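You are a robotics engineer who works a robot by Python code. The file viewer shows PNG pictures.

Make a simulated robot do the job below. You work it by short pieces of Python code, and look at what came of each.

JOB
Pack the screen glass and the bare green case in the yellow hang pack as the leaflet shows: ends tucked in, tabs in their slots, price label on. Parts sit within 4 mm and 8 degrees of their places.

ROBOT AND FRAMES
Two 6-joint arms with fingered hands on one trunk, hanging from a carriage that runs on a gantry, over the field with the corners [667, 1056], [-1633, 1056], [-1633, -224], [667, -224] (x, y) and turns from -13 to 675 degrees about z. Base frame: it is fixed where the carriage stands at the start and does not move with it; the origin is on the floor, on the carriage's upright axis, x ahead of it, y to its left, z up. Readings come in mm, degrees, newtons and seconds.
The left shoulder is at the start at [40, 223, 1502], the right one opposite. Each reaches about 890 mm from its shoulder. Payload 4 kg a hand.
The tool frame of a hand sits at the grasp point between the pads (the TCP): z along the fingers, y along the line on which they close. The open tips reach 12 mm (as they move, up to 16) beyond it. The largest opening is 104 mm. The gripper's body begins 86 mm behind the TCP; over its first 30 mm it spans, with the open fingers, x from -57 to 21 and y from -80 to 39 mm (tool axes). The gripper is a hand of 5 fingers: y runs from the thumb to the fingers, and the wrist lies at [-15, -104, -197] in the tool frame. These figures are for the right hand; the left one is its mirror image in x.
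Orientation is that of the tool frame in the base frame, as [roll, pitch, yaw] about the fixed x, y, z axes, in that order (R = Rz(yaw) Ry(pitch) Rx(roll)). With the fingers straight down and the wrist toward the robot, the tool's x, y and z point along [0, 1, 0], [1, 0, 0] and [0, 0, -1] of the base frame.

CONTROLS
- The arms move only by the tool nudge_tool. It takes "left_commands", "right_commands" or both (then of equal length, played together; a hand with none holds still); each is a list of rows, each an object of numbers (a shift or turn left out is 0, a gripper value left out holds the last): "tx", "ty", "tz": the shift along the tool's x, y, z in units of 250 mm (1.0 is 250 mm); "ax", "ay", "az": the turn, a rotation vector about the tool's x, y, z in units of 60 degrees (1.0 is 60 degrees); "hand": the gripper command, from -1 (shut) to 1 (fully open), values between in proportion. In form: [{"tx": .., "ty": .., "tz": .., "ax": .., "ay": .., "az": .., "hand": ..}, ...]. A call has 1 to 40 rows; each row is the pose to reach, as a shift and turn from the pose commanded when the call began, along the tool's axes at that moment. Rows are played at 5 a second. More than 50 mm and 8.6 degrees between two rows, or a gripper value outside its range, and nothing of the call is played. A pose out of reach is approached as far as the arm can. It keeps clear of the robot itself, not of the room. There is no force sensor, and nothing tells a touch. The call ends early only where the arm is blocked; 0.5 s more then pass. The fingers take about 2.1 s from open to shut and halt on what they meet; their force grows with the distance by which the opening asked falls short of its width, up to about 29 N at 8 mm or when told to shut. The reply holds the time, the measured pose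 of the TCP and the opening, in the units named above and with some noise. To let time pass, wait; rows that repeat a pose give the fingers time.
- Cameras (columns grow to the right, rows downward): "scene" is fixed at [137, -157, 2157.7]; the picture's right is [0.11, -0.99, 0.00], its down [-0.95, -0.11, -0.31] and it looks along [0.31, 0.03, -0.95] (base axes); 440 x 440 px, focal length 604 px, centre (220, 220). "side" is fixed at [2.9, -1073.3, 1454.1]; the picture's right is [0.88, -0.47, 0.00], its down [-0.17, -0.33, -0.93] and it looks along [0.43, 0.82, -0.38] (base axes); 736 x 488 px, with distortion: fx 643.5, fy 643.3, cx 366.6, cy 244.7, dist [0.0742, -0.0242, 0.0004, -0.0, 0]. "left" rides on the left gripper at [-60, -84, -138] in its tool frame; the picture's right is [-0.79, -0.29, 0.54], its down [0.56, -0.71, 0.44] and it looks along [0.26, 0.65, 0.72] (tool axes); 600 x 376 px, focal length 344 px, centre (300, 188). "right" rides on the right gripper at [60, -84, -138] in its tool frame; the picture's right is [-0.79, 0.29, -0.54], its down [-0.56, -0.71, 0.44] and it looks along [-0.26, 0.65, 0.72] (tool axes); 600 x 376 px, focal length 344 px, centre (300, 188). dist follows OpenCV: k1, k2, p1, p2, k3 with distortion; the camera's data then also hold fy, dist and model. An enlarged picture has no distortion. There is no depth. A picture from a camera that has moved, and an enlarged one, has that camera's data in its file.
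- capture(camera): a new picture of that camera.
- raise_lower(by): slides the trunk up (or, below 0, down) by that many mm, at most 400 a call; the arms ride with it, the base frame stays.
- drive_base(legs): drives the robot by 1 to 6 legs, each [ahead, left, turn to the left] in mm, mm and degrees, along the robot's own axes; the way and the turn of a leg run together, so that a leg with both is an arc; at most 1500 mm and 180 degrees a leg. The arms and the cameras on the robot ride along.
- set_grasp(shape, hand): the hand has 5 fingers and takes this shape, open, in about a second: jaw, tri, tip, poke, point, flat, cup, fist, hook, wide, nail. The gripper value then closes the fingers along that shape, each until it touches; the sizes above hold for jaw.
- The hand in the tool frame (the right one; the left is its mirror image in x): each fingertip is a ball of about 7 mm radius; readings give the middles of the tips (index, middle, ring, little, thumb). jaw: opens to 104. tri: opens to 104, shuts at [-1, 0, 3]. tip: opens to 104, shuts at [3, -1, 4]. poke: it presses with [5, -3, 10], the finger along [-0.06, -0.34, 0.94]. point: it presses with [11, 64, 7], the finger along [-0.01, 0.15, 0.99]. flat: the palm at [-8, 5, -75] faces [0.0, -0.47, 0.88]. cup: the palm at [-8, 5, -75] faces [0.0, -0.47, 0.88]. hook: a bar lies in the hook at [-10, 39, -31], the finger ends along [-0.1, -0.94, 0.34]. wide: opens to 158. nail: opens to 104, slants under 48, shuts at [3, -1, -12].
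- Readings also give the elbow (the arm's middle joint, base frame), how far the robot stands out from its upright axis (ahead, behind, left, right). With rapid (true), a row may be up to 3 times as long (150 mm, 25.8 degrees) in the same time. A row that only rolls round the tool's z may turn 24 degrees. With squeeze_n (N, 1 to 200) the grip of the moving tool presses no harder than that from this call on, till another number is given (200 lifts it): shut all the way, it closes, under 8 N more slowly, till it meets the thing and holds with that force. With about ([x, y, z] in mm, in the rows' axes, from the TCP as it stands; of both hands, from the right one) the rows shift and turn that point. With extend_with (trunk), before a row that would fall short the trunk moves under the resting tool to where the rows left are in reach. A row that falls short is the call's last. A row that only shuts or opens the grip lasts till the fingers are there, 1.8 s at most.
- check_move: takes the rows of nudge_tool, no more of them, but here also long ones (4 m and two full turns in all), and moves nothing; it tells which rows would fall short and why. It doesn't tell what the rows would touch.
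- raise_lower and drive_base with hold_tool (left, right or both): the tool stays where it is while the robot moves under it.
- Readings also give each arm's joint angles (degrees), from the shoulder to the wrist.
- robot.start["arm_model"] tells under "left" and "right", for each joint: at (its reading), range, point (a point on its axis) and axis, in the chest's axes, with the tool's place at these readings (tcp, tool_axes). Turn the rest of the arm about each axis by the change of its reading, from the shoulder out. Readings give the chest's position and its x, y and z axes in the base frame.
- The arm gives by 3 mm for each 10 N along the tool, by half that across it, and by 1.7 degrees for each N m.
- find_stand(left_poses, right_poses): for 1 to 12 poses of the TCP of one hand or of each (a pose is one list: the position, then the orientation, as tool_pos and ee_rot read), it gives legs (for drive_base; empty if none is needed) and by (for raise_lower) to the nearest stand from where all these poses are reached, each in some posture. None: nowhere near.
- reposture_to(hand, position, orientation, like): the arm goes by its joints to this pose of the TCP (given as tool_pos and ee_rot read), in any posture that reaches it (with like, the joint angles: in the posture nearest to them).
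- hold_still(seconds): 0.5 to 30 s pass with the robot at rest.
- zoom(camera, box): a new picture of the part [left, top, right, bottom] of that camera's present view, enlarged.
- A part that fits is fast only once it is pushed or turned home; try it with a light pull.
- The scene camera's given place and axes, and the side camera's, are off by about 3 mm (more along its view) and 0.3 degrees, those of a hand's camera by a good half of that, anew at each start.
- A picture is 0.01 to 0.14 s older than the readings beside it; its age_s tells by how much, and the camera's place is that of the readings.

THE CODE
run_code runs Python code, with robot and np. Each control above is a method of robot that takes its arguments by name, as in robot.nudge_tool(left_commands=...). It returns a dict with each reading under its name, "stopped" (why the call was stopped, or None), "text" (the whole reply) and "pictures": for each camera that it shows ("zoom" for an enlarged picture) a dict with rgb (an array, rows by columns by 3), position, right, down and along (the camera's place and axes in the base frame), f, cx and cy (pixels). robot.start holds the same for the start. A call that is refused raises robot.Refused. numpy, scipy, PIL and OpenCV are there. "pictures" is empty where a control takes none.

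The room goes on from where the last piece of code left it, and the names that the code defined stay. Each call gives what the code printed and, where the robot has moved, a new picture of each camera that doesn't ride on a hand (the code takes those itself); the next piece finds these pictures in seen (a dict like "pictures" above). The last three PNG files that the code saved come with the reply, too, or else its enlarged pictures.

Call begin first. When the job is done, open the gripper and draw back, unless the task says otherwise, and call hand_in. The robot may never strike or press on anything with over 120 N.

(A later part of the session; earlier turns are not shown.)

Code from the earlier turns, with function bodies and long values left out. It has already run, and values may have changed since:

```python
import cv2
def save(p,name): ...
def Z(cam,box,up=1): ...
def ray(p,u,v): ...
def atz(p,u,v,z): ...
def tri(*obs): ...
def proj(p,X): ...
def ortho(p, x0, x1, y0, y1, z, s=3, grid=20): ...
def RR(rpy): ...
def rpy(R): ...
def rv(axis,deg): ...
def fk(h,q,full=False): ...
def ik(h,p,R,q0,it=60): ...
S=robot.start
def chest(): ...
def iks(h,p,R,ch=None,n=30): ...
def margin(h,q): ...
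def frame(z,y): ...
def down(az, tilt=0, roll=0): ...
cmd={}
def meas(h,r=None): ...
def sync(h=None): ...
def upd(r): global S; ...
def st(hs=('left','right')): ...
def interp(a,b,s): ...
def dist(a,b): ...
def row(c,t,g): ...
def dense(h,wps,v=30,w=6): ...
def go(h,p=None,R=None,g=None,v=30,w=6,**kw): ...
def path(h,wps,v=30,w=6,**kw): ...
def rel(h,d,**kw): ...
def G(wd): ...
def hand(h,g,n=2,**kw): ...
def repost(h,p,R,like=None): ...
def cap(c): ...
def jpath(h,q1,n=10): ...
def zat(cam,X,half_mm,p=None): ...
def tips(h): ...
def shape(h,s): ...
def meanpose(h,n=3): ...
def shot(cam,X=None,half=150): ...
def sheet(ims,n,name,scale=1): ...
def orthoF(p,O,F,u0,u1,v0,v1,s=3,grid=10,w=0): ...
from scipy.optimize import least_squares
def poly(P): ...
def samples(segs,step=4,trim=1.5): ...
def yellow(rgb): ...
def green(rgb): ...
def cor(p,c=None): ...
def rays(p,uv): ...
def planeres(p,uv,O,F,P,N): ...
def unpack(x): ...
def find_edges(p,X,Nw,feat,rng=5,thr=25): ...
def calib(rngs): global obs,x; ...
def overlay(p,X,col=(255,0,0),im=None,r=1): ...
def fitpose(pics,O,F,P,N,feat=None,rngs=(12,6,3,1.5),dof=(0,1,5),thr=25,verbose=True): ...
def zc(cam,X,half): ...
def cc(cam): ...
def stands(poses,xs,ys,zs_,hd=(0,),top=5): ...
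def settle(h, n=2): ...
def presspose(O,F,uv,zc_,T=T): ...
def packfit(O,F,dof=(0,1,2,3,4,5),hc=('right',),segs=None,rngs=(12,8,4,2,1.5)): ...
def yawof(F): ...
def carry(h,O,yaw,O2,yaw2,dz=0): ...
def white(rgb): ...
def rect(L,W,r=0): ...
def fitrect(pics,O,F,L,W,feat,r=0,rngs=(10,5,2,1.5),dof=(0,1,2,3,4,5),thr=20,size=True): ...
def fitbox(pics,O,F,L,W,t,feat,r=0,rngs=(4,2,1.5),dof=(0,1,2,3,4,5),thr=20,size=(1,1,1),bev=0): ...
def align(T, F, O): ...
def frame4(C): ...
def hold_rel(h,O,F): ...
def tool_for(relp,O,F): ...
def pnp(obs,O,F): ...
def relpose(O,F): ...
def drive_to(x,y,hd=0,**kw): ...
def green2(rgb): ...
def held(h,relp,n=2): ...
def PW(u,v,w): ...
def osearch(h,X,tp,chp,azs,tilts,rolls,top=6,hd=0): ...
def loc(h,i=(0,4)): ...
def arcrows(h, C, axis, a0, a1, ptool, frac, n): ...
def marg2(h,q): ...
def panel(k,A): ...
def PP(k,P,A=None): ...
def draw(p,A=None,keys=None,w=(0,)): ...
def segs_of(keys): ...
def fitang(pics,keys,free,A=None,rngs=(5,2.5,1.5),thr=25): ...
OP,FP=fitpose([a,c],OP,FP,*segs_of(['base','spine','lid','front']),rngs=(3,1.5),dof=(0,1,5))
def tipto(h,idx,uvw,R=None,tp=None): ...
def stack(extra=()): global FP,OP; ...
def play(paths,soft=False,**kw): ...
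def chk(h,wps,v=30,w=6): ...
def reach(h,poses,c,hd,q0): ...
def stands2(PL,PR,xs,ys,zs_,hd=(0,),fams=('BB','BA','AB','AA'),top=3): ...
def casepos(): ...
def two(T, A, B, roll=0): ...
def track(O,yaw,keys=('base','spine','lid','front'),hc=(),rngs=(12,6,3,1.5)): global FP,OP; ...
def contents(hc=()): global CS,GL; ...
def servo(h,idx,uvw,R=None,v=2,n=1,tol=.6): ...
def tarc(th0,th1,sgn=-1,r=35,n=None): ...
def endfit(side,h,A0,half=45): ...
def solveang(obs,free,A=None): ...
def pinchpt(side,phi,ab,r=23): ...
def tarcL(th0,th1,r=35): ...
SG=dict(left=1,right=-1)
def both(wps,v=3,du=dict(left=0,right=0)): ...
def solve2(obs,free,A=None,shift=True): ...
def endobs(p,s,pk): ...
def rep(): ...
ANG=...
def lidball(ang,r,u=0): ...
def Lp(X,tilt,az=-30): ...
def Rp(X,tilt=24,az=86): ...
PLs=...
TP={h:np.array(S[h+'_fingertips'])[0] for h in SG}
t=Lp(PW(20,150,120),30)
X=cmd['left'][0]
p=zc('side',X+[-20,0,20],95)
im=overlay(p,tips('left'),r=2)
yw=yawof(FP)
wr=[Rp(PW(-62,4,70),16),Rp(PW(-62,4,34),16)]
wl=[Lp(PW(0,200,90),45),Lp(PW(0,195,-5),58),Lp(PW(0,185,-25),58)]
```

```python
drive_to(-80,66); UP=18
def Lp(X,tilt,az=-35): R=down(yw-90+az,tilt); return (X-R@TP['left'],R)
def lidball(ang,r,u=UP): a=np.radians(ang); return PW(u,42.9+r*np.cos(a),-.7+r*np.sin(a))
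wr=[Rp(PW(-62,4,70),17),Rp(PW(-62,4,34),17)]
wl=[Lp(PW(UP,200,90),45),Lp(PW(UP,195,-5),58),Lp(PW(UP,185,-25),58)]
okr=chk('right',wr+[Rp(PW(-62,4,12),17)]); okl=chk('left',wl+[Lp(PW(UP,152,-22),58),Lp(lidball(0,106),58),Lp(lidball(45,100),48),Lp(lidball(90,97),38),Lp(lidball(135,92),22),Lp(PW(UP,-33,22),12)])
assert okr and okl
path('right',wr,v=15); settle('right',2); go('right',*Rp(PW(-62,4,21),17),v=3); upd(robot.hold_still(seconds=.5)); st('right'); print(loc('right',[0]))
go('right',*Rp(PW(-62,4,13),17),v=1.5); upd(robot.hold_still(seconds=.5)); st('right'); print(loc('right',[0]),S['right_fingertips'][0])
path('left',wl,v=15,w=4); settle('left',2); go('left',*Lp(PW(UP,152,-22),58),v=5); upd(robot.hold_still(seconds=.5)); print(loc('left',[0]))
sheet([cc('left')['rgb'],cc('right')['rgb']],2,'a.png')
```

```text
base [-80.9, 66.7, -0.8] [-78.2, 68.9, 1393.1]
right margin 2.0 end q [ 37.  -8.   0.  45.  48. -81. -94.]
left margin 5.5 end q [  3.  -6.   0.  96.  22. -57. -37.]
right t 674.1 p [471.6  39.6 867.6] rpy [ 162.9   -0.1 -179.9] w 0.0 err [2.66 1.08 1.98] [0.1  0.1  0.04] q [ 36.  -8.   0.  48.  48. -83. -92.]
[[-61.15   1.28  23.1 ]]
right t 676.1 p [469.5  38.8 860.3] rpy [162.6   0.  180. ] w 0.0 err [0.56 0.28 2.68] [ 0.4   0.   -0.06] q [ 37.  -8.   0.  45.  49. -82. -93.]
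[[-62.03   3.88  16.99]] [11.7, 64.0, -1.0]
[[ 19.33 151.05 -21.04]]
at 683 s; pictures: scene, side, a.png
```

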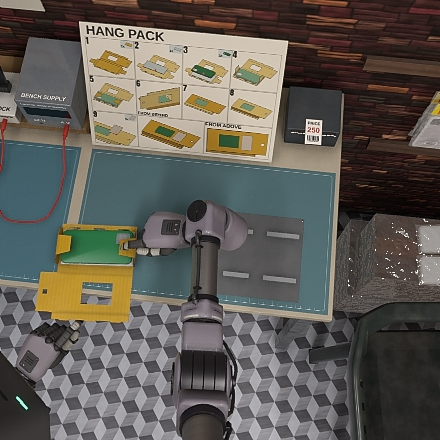

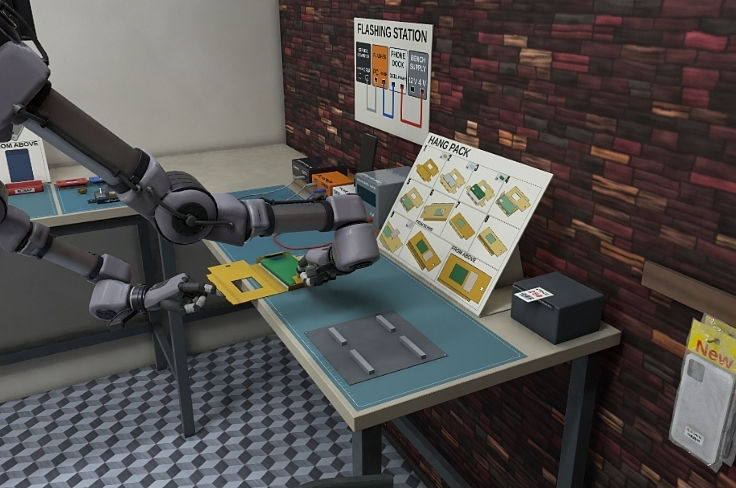

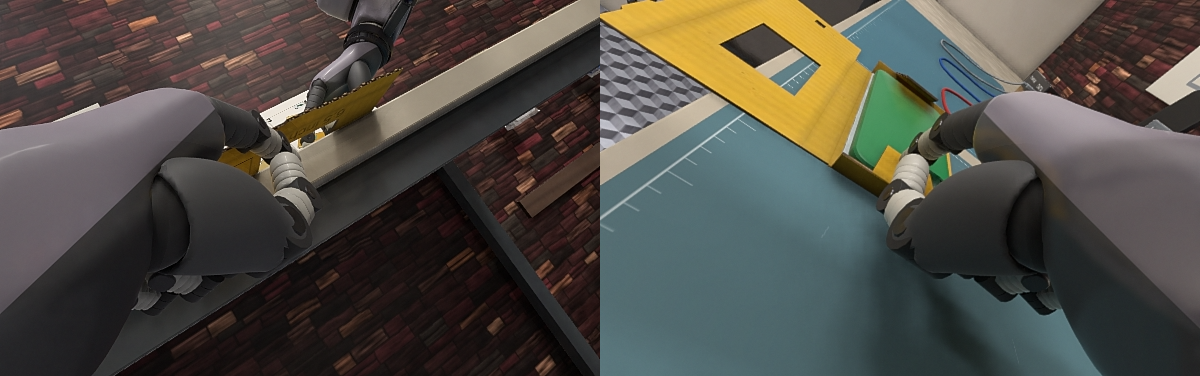

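```python
rel('right',[0,0,-3.5],v=1.2); upd(robot.hold_still(seconds=.5)); st('right'); print(loc('right',[0,4]),S['right_fingertips'][0])
a=zc('side',PW(-70,10,20),55)['rgb']
w=[Lp(lidball(-5,108),58),Lp(lidball(5,107),57),Lp(lidball(15,106),55),Lp(lidball(30,104),52),Lp(lidball(45,102),48)]
path('left',w,v=5,w=2); upd(robot.hold_still(seconds=.5)); print(loc('left',[0]),S['left_fingertips'][0],loc('right',[0])); st()
sheet([a,zc('side',PW(-30,50,40),85)['rgb']],2,'a.png')
```

```text
right t 684.9 p [470.6  40.6 859.5] rpy [162.   0. 180.] w 0.0 err [1.66 2.08 5.38] [ 1.    0.   -0.06] q [ 37.  -8.   0.  44.  50. -82. -94.]
[[ -59.79    2.31   16.44]
 [-100.18   11.8    31.21]] [11.4, 64.6, -0.4]
[[ 17.32 112.9   72.52]] [-11.9, 63.3, 0.2] [[-61.17   2.82  16.42]]
left t 690.5 p [313.  202.8 888.9] rpy [131.9   0.2  59.2] w 0.0 err [0.81 1.14 0.02] [-0.22  0.02  0.14] q [-26.   9.   0. 109. 102. -27. -96.]
right t 690.5 p [469.9  40.2 860.3] rpy [ 161.8    0.  -179.9] w 0.0 err [0.96 1.68 6.18] [1.2  0.   0.04] q [ 37.  -8.   0.  44.  50. -82. -94.]
at 691 s; pictures: scene, side, a.png
```

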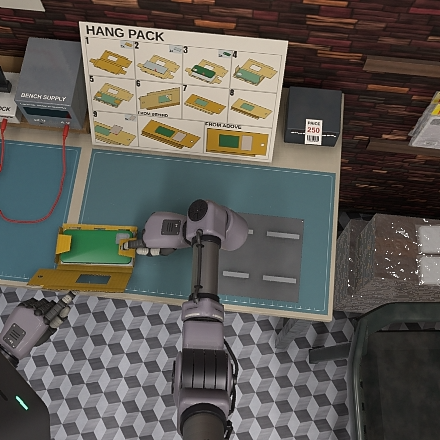

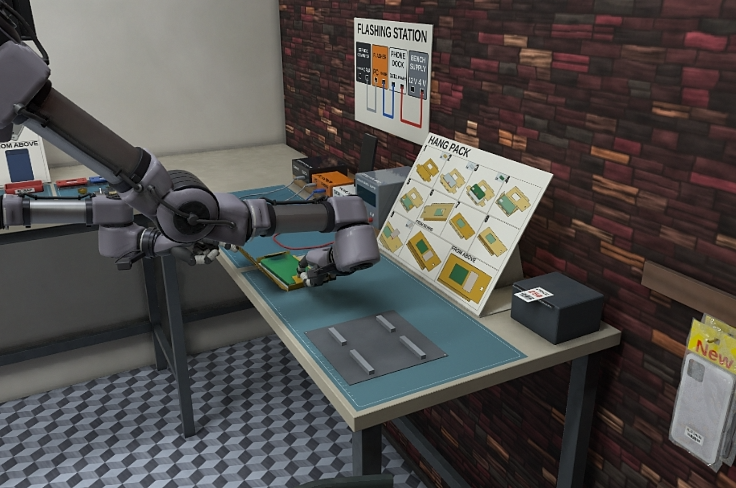

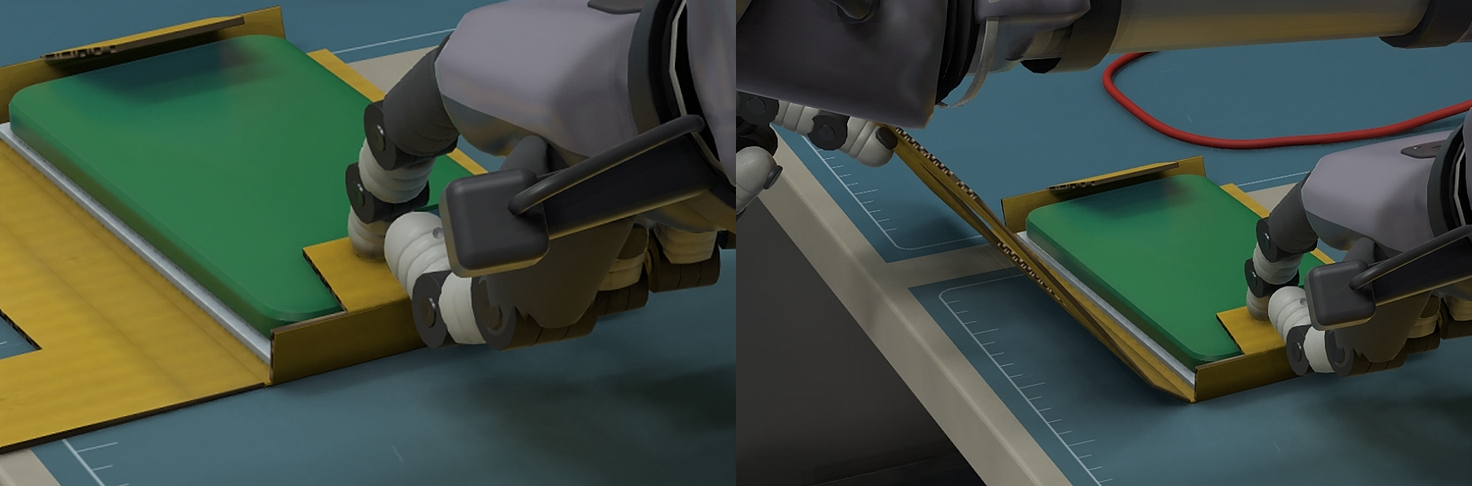

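```python
w=[Lp(lidball(60,100),45),Lp(lidball(75,98),42),Lp(lidball(95,97),37)]
path('left',w,v=5,w=2); upd(robot.hold_still(seconds=.5)); print(loc('left',[0]),S['left_fingertips'][0],loc('right',[0]))
a=zc('side',PW(-40,30,55),85); b=zc('right',PW(-83,30,40),70)
sheet([a['rgb'],b['rgb']],2,'a.png')
```

```text
[[15.4  34.42 96.66]] [-12.1, 63.4, 0.0] [[-62.14   2.18  15.77]]
at 695 s; pictures: scene, side, a.png
```

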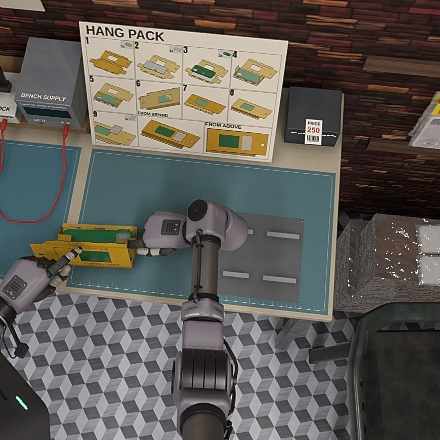

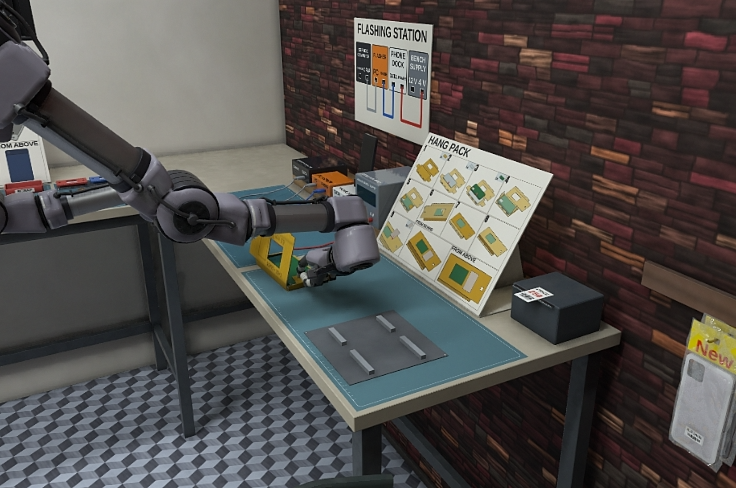

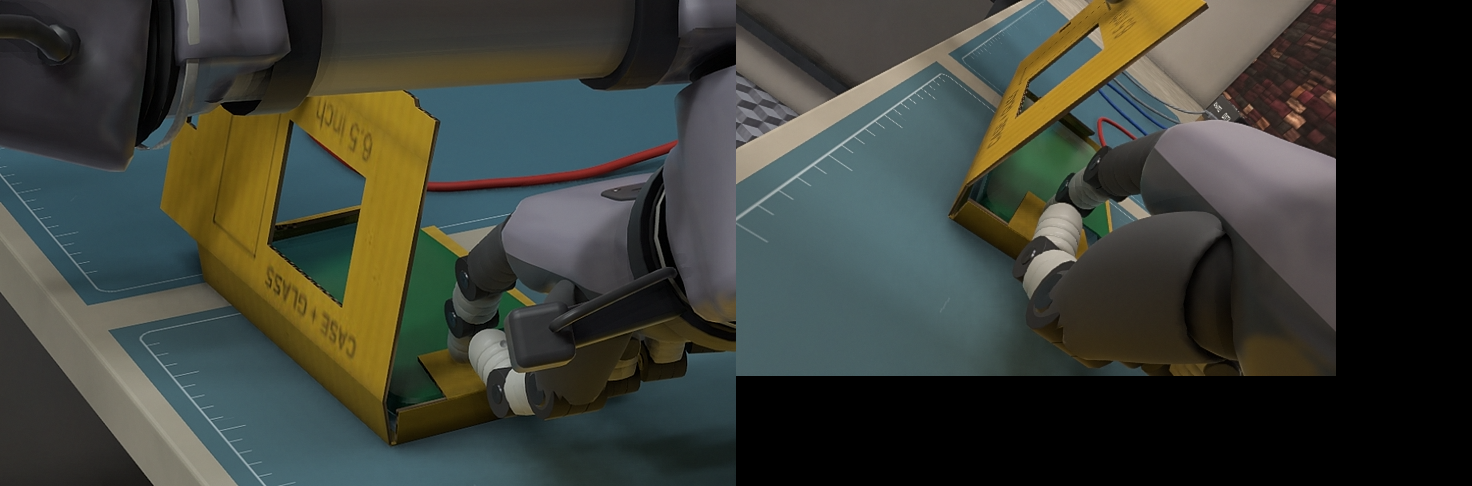

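```python
ANG=solve2([(a,'base',[-83.6,42.9,-1.4],(391,445)),(a,'spine',[-83,59.4,-1.4],(383,406)),(a,'front',[-83,160.65,-1.4],(439,121)),(a,'lid',[-41.1,78.65,-1.4],(343,306)),(a,'lid',[-41.1,126.4,-1.4],(366,178)),(a,'lid',[24.65,78.65,-1.4],(269,245))],['spine','lid'],dict(ANG,spine=70,lid=35))
path('left',[Lp(lidball(75,98),42),Lp(lidball(55,101),46),Lp(lidball(30,103),50)],v=6,w=2); upd(robot.hold_still(seconds=.5))
b=zc('side',PW(-40,50,45),85)
rel('right',[0,0,9],v=1.5); rel('right',[0,0,16],v=4); settle('right',2)
go('right',*Rp(PW(-77,-13,32),17),v=4); go('right',*Rp(PW(-77,-13,19),17),v=2); upd(robot.hold_still(seconds=.5)); st('right'); print(loc('right',[0]))
go('right',*Rp(PW(-77,-13,13),17),v=1.2); upd(robot.hold_still(seconds=.5)); st('right'); print(loc('right',[0]))
sheet([b['rgb'],zc('side',PW(-70,10,20),55)['rgb']],2,'a.png')
```

```text
{'spine': 85.7, 'lid': 18.4} shift [ 0.31  1.48 -1.27] res mm 0.96
right t 707.9 p [485.5  27.  861.8] rpy [162.8   0.  180. ] w 0.0 err [-1.46  2.24 -1.82] [ 0.2   0.   -0.06] q [ 42.  -6.   0.  36.  50. -80. -97.]
[[-75.94 -11.38  17.01]]
right t 709.9 p [486.3  26.1 859.2] rpy [ 162.4    0.1 -179.7] w 0.0 err [-0.66  1.34  1.58] [ 0.6  -0.1   0.24] q [ 45.  -6.   0.  31.  52. -78. -99.]
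[[-76.81 -11.87  15.62]]
at 710 s; pictures: scene, side, a.png
```

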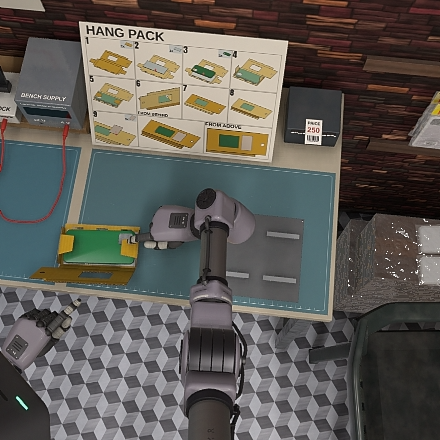

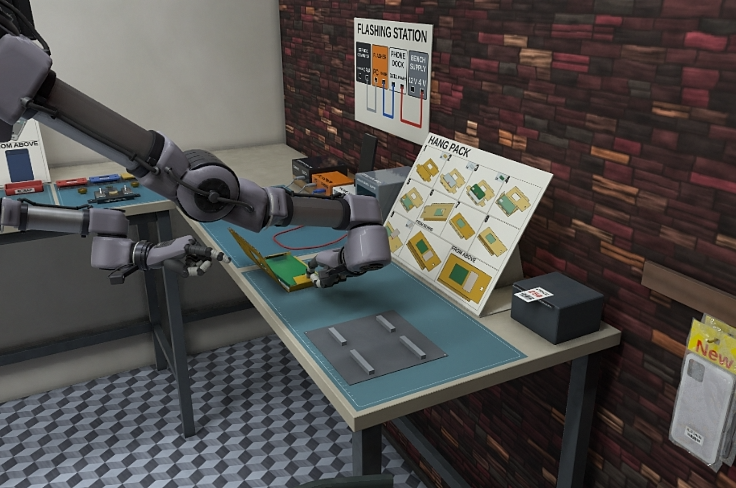

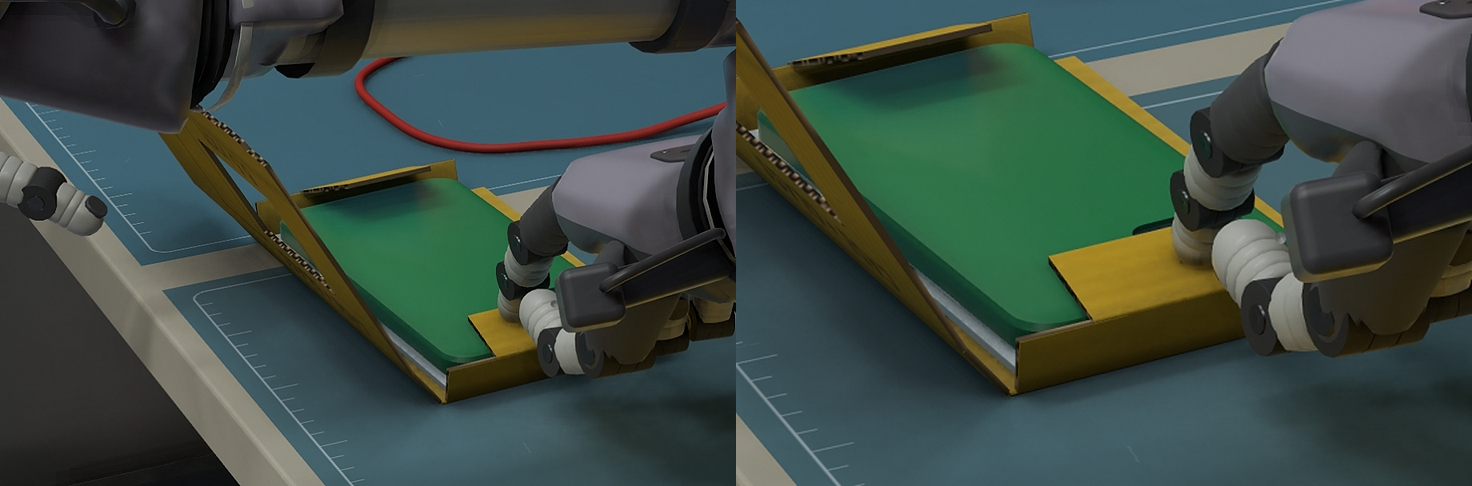

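```python
rel('right',[0,0,-1.5],v=1)
w=[Lp(lidball(55,101),46),Lp(lidball(75,98),42),Lp(lidball(95,97),37),Lp(lidball(115,96),30)]
path('left',w,v=5,w=2); upd(robot.hold_still(seconds=.5)); print(loc('left',[0]),S['left_fingertips'][0],loc('right',[0]))
a=zc('side',PW(-40,10,45),75); b=zc('right',PW(-83,25,20),40)
sheet([a['rgb'],b['rgb']],2,'a.png')
```

```text
[[16.9   0.54 87.21]] [-11.2, 63.6, 0.1] [[-74.89 -14.51  16.3 ]]
at 717 s; pictures: scene, side, a.png
```

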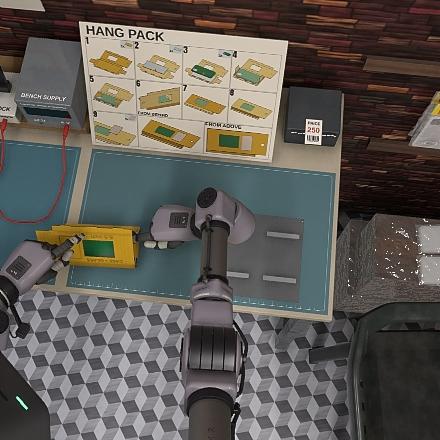

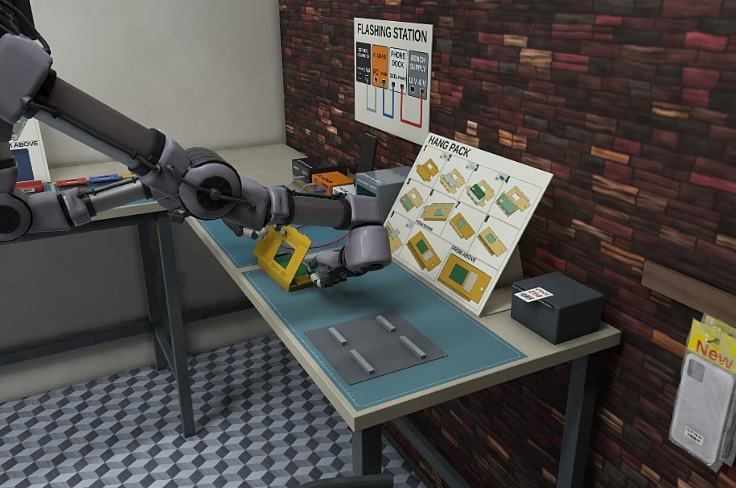

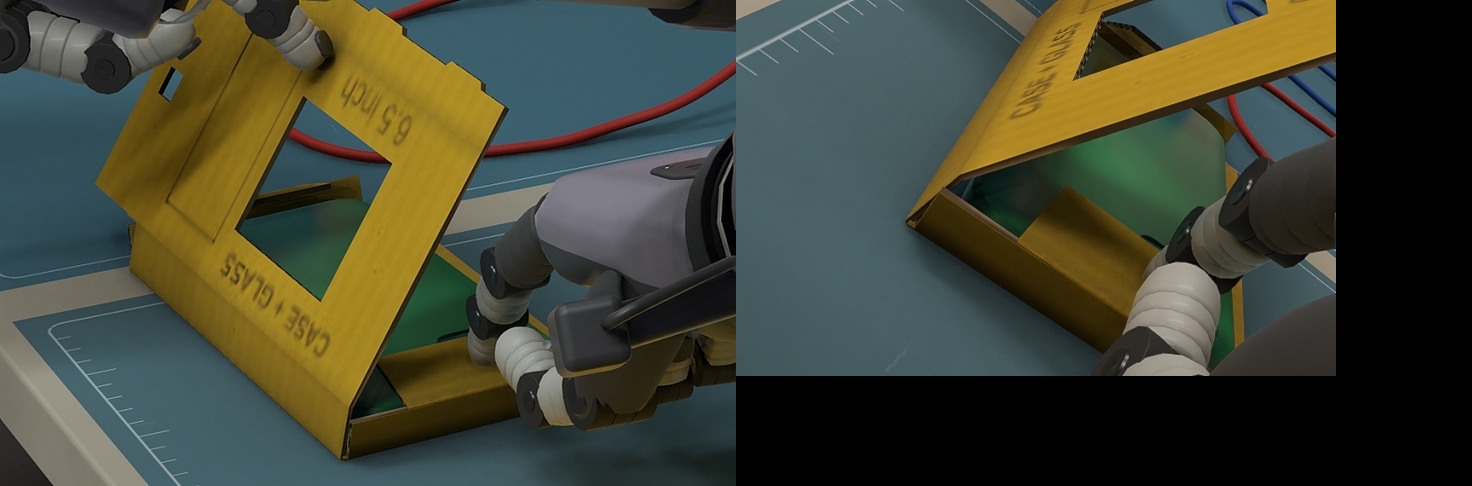

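```python
ANG=solve2([(a,'base',[-83.6,42.9,-1.4],(345,460)),(a,'spine',[-83,59.4,-1.4],(348,406)),(a,'front',[-83,160.65,-1.4],(504,107)),(a,'lid',[-41.1,78.65,-1.4],(320,302)),(a,'lid',[-41.1,126.4,-1.4],(393,163)),(a,'lid',[24.65,78.65,-1.4],(235,229)),(a,'lid',[119.9,59.4,-1.4],(96,183))],['spine','lid'],dict(ANG,spine=95,lid=30))
path('left',[Lp(lidball(123,94),26),Lp(lidball(131,92),22)],v=4,w=2); upd(robot.hold_still(seconds=.5)); print(loc('left',[0]),loc('right',[0]))
a=zc('side',PW(-40,0,35),70)
rel('right',[0,0,5],v=1); rel('right',FP@[-8,0,4],v=2); rel('right',FP@[-30,0,8],v=4); upd(robot.hold_still(seconds=.5)); print(loc('left',[0]),loc('right',[0]))
b=zc('side',PW(-40,0,35),70)
sheet([a['rgb'],b['rgb']],2,'a.png')
```

```text
{'spine': 104.9, 'lid': 17.3} shift [ 3.17  2.67 -3.94] res mm 1.45
[[ 17.11 -18.9   68.78]] [[-75.62 -12.86  16.59]]
[[ 16.66 -18.4   68.46]] [[-113.78  -11.56   26.6 ]]
at 725 s; pictures: scene, side, a.png
```

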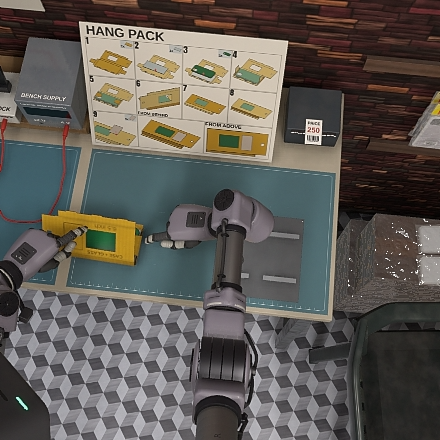

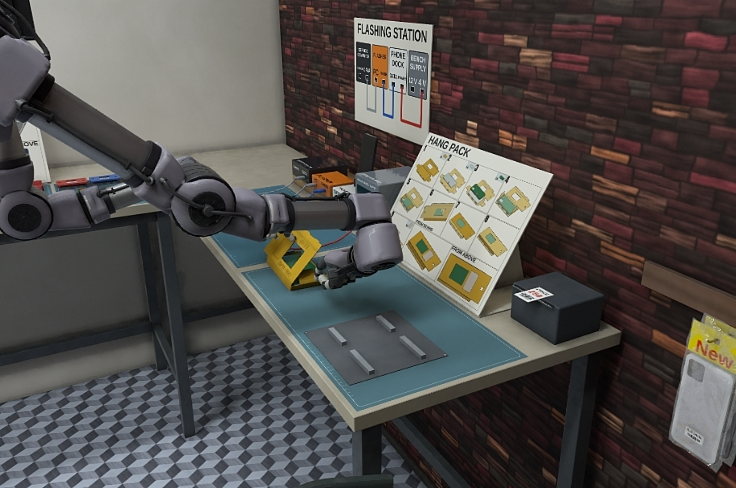

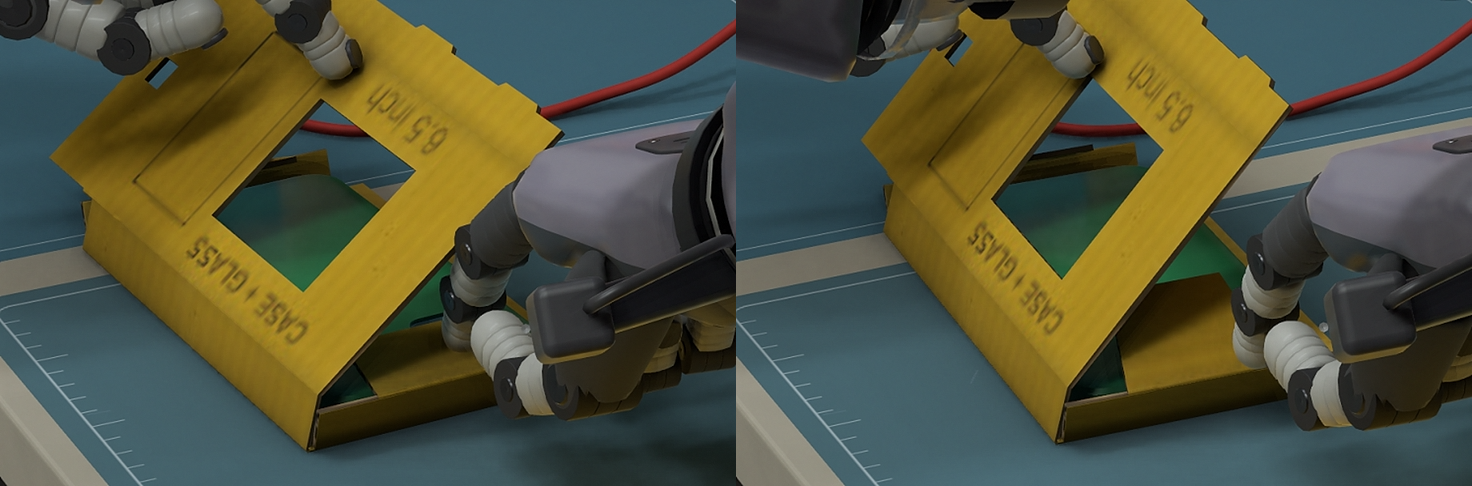

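```python
c=zc('scene',PW(10,-10,30),125); d=zc('right',PW(-60,0,25),65)
sheet([cv2.resize(c['rgb'],None,fx=1.5,fy=1.5,interpolation=cv2.INTER_CUBIC),d['rgb']],2,'a.png')
```

```text
at 725 s; pictures: a.png
```

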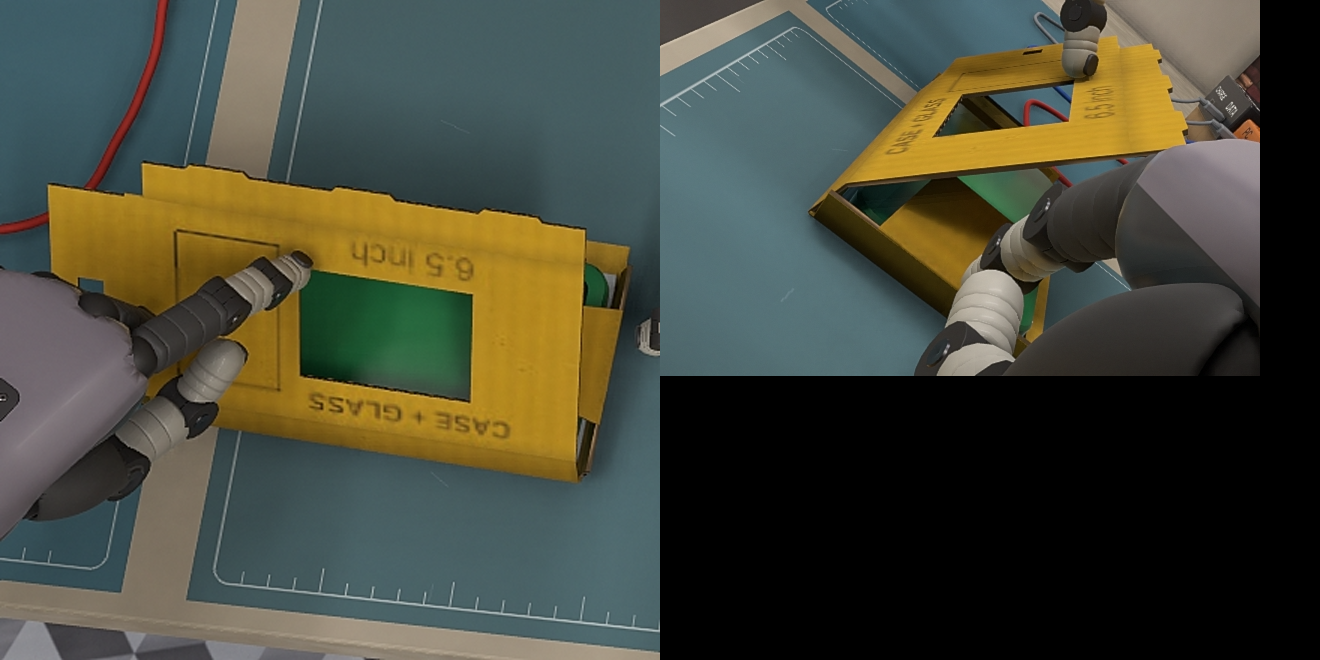

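```python
def solve3(obs,free,A=None):
    global OP,FP,ANG,yw
    A=dict(A or ANG); O0,F0=OP.copy(),FP.copy()
    def ap(y):
        global OP,FP
        OP=O0+[y[0],y[1],0]; FP=rv([0,0,1],y[2])@F0; B=dict(A); B.update(zip(free,y[3:])); return B
    def fn(y):
        B=ap(y); r=[]
        for p,k,P,uv in obs:
            X=PP(k,P,B); r+=list((proj(p,X)[0]-uv)*((X-p['position'])@p['along'])/p['f'])
        return np.array(r)
    s=least_squares(fn,np.r_[0,0,0,[A[k] for k in free]],loss='soft_l1',f_scale=.5); ANG=ap(s.x); yw=yawof(FP)
    print(OP,round(yw,1),{k:round(float(ANG[k]),1) for k in free},'res',np.abs(s.fun).reshape(-1,2).max(1).round(1))
U=-1.4; k=1.5
solve3([(b,'base',[-83.6,42.9,U],(1059-736,444)),(b,'spine',[-83,59.4,U],(1062-736,386)),(b,'front',[-83,160.65,U],(1289-736,103)),(b,'lid',[-41.1,78.65,U],(1061-736,279)),(b,'lid',[-41.1,126.4,U],(1163-736,151)),(b,'lid',[24.65,78.65,U],(991-736,199)),(b,'lid',[119.9,59.4,U],(861-736,140)),
 (c,'base',[-83.6,42.9,U],(580/k,482/k)),(c,'base',[-83.6,-51.85,0],(630/k,247/k)),(c,'front',[-83,160.65,U],(586/k,231/k)),(c,'front',[83.2,160.65,U],(142/k,164/k)),(c,'lid',[119.9,145.6,U],(48/k,185/k)),(c,'lid',[-41.1,78.65,U],(470/k,402/k)),(c,'lid',[-41.1,126.4,U],(473/k,293/k)),(c,'lid',[24.65,78.65,U],(300/k,376/k))],['spine','lid','front'],dict(ANG,spine=100,lid=35))
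def onpanel(p,kk,uv,w=U):
    o,f=panel(kk,ANG); O=OP+FP@o; F=FP@f; oo,dd=ray(p,*uv); oo=(oo-O)@F; dd=dd@F; return oo+dd*(w-oo[2])/dd[2]
print([onpanel(c,'lid',np.array(x)/k) for x in ((175,231),(279,246),(279,391))],[onpanel(b,'lid',x) for x in ((929-736,164),(968-736,207))])
o,f=panel('lid',ANG); print('finger in lid frame',((tips('left')[0]-OP)@FP-o)@f, loc('left',[0]))
```

```text
[472.35 154.8  863.4 ] 87.3 {'spine': 103.9, 'lid': 29.6, 'front': -3.7} res [0.2 1.2 0.5 0.3 0.6 0.6 0.8 1.  0.3 0.3 0.1 0.4 0.2 0.4 0.3]
[array([ 71.69, 133.8 ,  -1.4 ]), array([ 32.1, 134.2,  -1.4]), array([32.53, 70.59, -1.4 ])] [array([70.6 , 70.76, -1.4 ]), array([32.36, 71.28, -1.4 ])]
finger in lid frame [ 24.91 125.4   -8.34] [[24.91 -0.94 68.46]]
at 725 s; pictures: none, as the robot has not moved
```

```python
settle('left',2); TP['left']=np.array(S['left_fingertips'])[0]; R0=cmd['left'][1]
def Lq(uvw,dt=0): R=R0@rv([1,0,0],dt); return (PW(*uvw)-R@TP['left'],R)
w=[Lq((33,-3,58),3),Lq((40,-8,46),6)]
assert chk('left',w+[Lq((45,-18,22),10)]); path('left',w,v=2,w=1); upd(robot.hold_still(seconds=.5)); print(loc('left',[0]),S['left_fingertips'][0])
b=zc('side',PW(-10,0,25),70); d=zc('right',PW(-70,0,20),50)
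sheet([b['rgb'],d['rgb']],2,'a.png')
```

```text
left margin 7.9 end q [  3.  -3.   0.  96.  24. -57. -36.]
[[40.34 -8.35 46.35]] [-10.9, 62.1, 0.1]
at 730 s; pictures: scene, side, a.png
```

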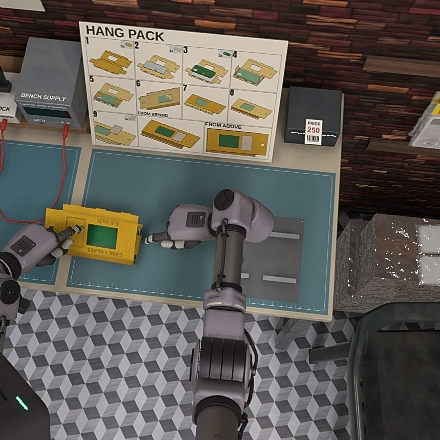

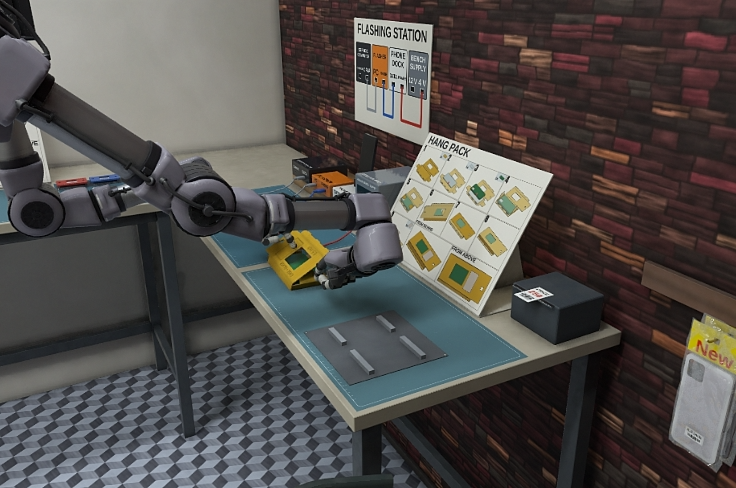

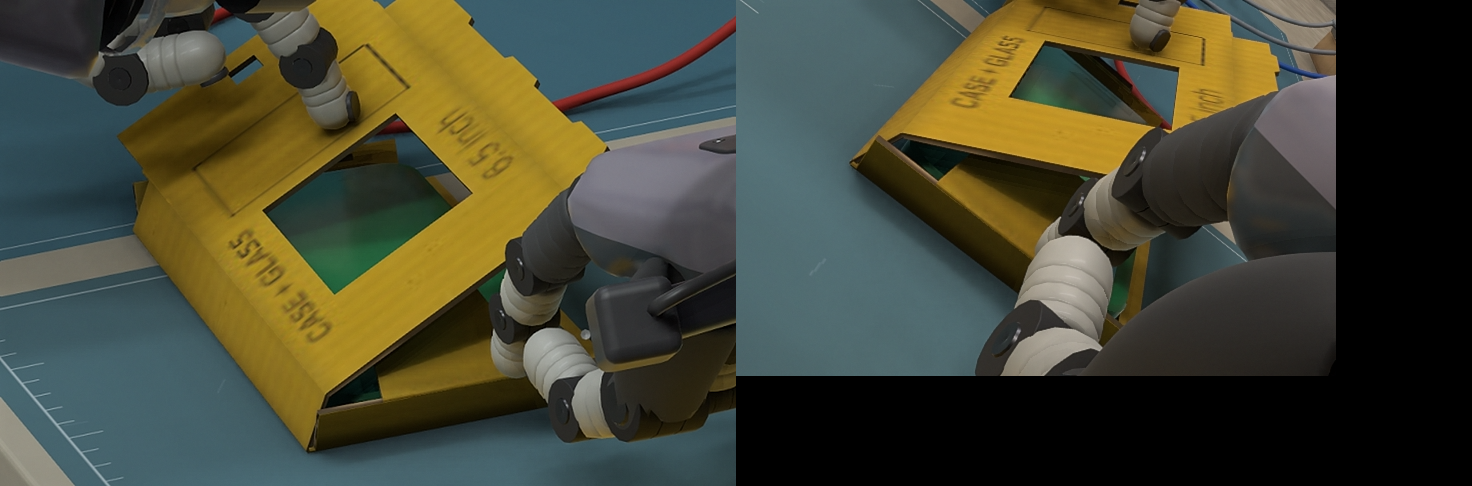

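```python
solve3([(b,'base',[-83.6,42.9,U],(310,452)),(b,'spine',[-83,59.4,U],(326,394)),(b,'lid',[-41.1,78.65,U],(333,294)),(b,'lid',[-41.1,126.4,U],(474,193)),(b,'lid',[24.65,78.65,U],(261,210)),(b,'lid',[24.65,126.4,U],(397,115)),(b,'lid',[119.9,59.4,U],(117,137)),(b,'base',[83.6,42.9,U],(135,232)),
 (d,'base',[-83.6,42.9,U],(850-736,164)),(d,'lid',[-41.1,78.65,U],(1010-736,98)),(d,'lid',[24.65,78.65,U],(1046-736,41)),(d,'lid',[24.65,126.4,U],(1179-736,67))],['spine','lid'],dict(ANG,spine=112,lid=40))
l=loc('left',[0])[0]; print(l)
path('left',[Lq((l[0],l[1]-1,36),8),Lq((l[0],l[1]+1,23),10)],v=1.5,w=1); upd(robot.hold_still(seconds=.5)); print(loc('left',[0]),S['left_fingertips'][0]); st('left')
b=zc('side',PW(-10,0,15),70); d=zc('right',PW(-70,0,15),45)
sheet([b['rgb'],d['rgb']],2,'a.png')
```

```text
[473.88 155.99 863.4 ] 86.9 {'spine': 111.5, 'lid': 39.8} res [0.5 0.3 0.8 0.5 0.6 0.2 0.8 0.4 0.3 0.9 0.9 0.4]
[39.14 -6.57 46.35]
[[38.24 -6.06 26.77]] [-11.1, 62.7, -0.5]
left t 733.5 p [435.4 234.8 875.9] rpy [167.3   0.   59. ] w 0.0 err [ 0.75 -0.66  3.08] [ 0.   -0.58 -0.3 ] q [  2.  -3.   0.  98.  24. -58. -36.]
at 734 s; pictures: scene, side, a.png
```

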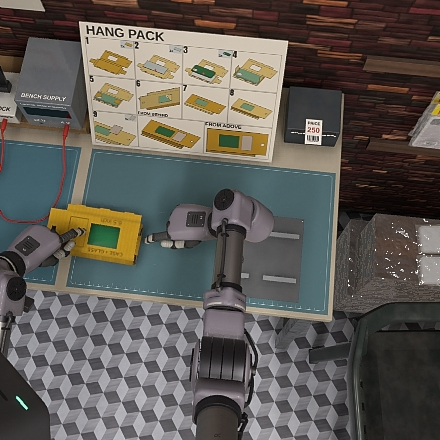

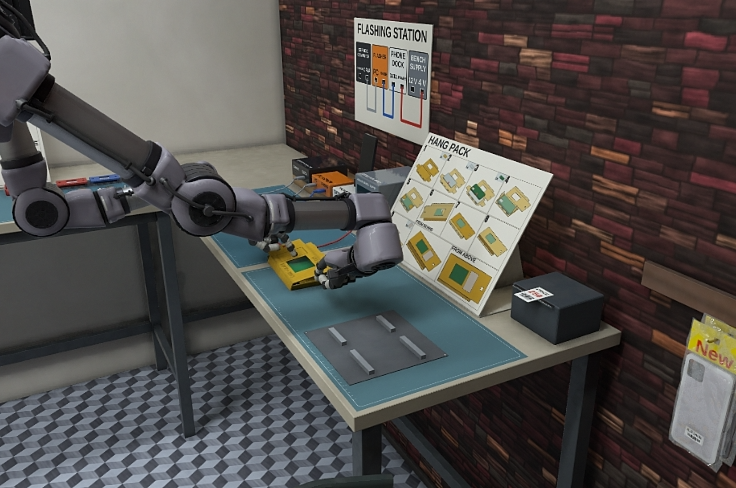

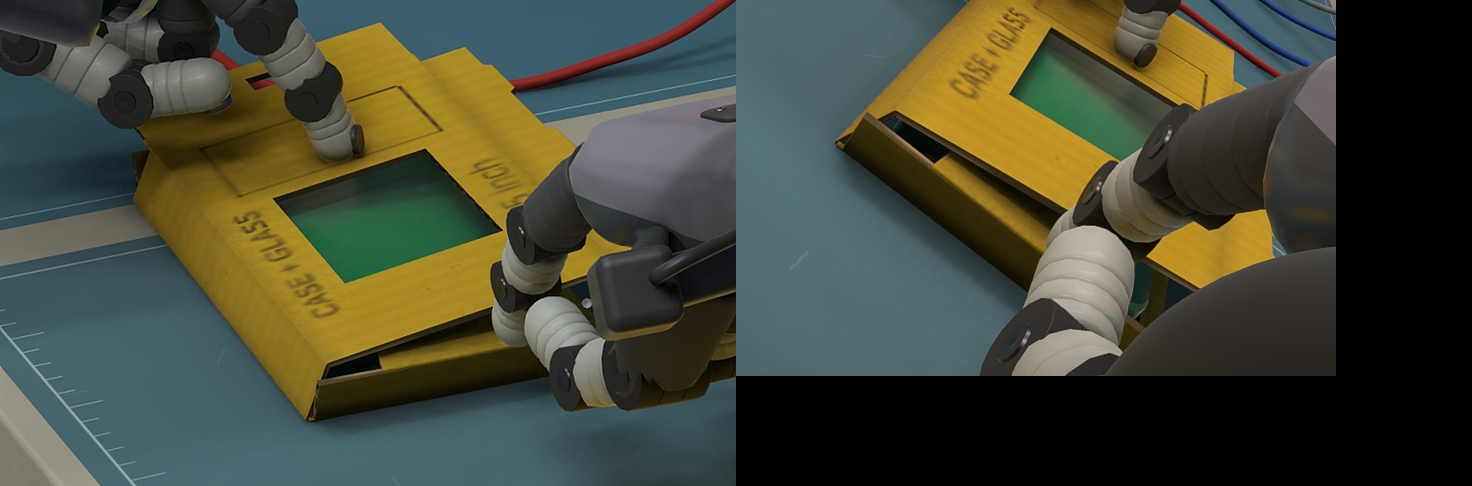

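```python
rel('right',FP@[-25,0,10],v=8)
rel('left',FP@[0,3,-2],v=.8); rel('left',FP@[0,6,-1],v=.8); upd(robot.hold_still(seconds=1)); print(loc('left',[0]),S['left_fingertips'][0]); st('left')
b=zc('side',PW(-10,0,15),70); d=zc('right',PW(-70,0,15),45)
sheet([b['rgb'],d['rgb']],2,'a.png')
```

```text
[[38.68  1.75 19.05]] [-11.2, 62.5, 0.7]
left t 739.3 p [427.6 235.8 869.5] rpy [167.4   0.   59. ] w 0.2 err [ 1.93 -0.15 -0.32] [ 0.05 -0.5  -0.3 ] q [  0.  -3.   0.  99.  24. -57. -37.]
at 739 s; pictures: scene, side, a.png
```

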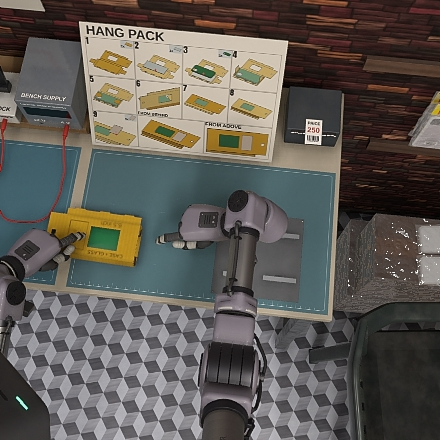

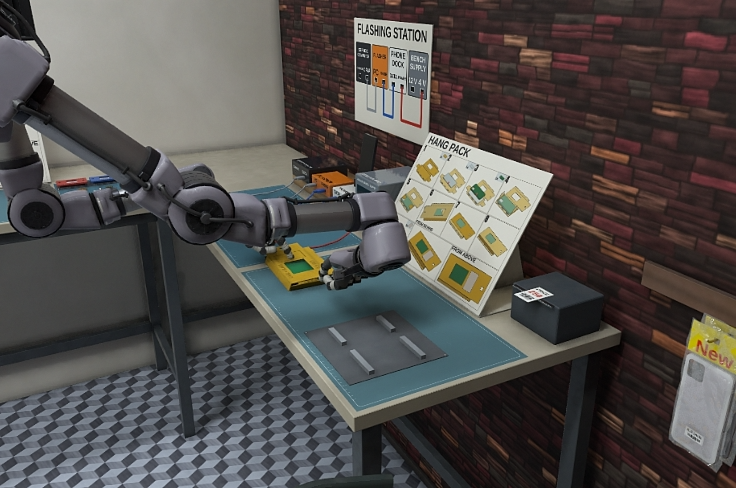

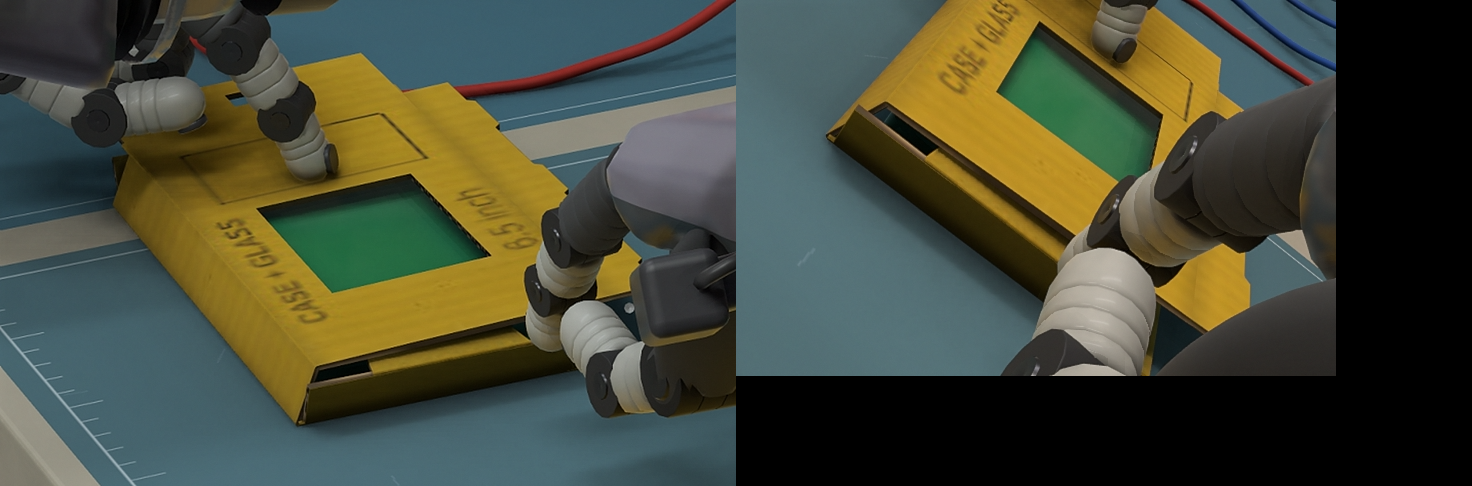

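```python
OP=OP+FP@[0,3,0]
solve3([(b,'base',[-83.6,42.9,U],(301,426)),(b,'spine',[-83,59.4,U],(314,367)),(b,'lid',[-41.1,78.65,U],(331,292)),(b,'lid',[-41.1,126.4,U],(490,257)),(b,'lid',[24.65,78.65,U],(257,208)),(b,'lid',[24.65,126.4,U],(413,174)),(b,'lid',[119.9,145.6,U],(361,54)),(b,'base',[83.6,42.9,U],(113,203)),(b,'wallN',[-97.3,41.4,U],(308,388)),(b,'tongN',[-97.3,22.9,U],(372,374)),
 (d,'base',[-83.6,42.9,U],(826-736,138)),(d,'lid',[-41.1,78.65,U],(996-736,93)),(d,'lid',[24.65,78.65,U],(1038-736,22)),(d,'lid',[24.65,126.4,U],(1163-736,113)),(d,'wallN',[-97.3,41.4,U],(857-736,110)),(d,'tongN',[-97.3,22.9,U],(926-736,157))],['spine','lid','wallN'],dict(ANG,spine=110,lid=70,tongN=95))
rel('right',FP@[-30,0,40],v=10)
e=zc('side',PW(-83,0,8),35); f=zc('right',PW(-83,0,10),35)
sheet([draw(e,keys=['wallN','spine','lid','base'],w=(U,)),f['rgb']],2,'a.png')
```

```text
[469.26 157.03 863.4 ] 88.0 {'spine': 112.5, 'lid': 65.4, 'wallN': 68.7} res [0.3 0.7 0.7 0.8 0.3 0.6 0.2 0.3 0.6 0.6 0.3 0.6 0.6 0.9 0.7 0.2]
at 741 s; pictures: scene, side, a.png
```

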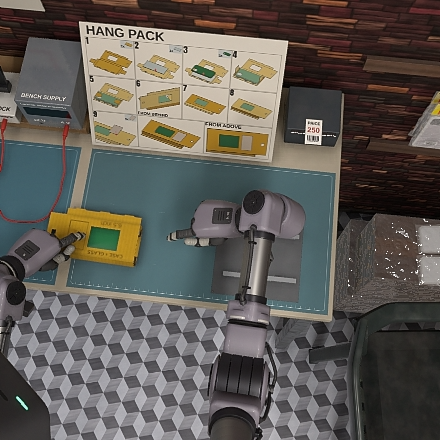

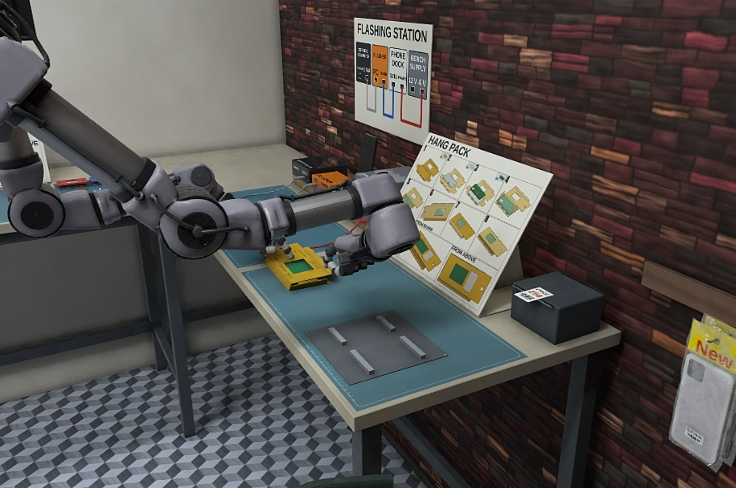

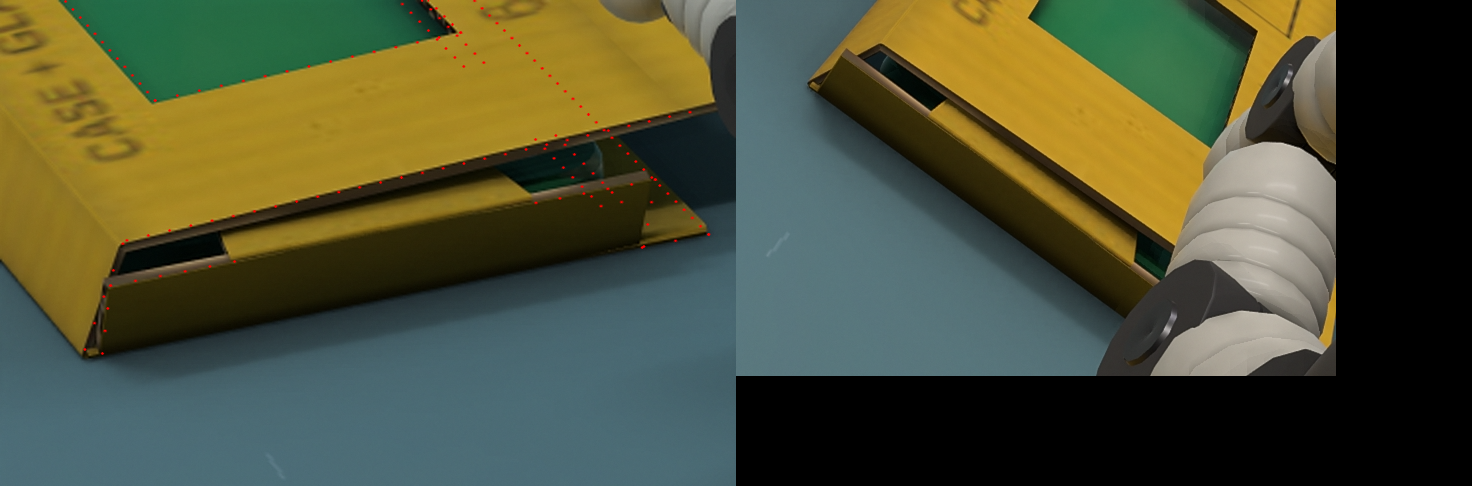

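```python
e=zc('side',PW(85,42,8),22); f=zc('left',PW(85,40,8),30)
ims=[]
for p in (e,f):
    im=p['rgb'].copy()
    for a_,col in ((90,(255,0,0)),(70,(0,255,255))):
        overlay(p,PP('wallP',[[x,41.4,-.7] for x in np.linspace(83.6,97.3,6)],dict(ANG,wallP=a_)),col=col,im=im,r=1.2)
    ims.append(im)
sheet(ims,2,'a.png')
```

```text
at 741 s; pictures: a.png
```

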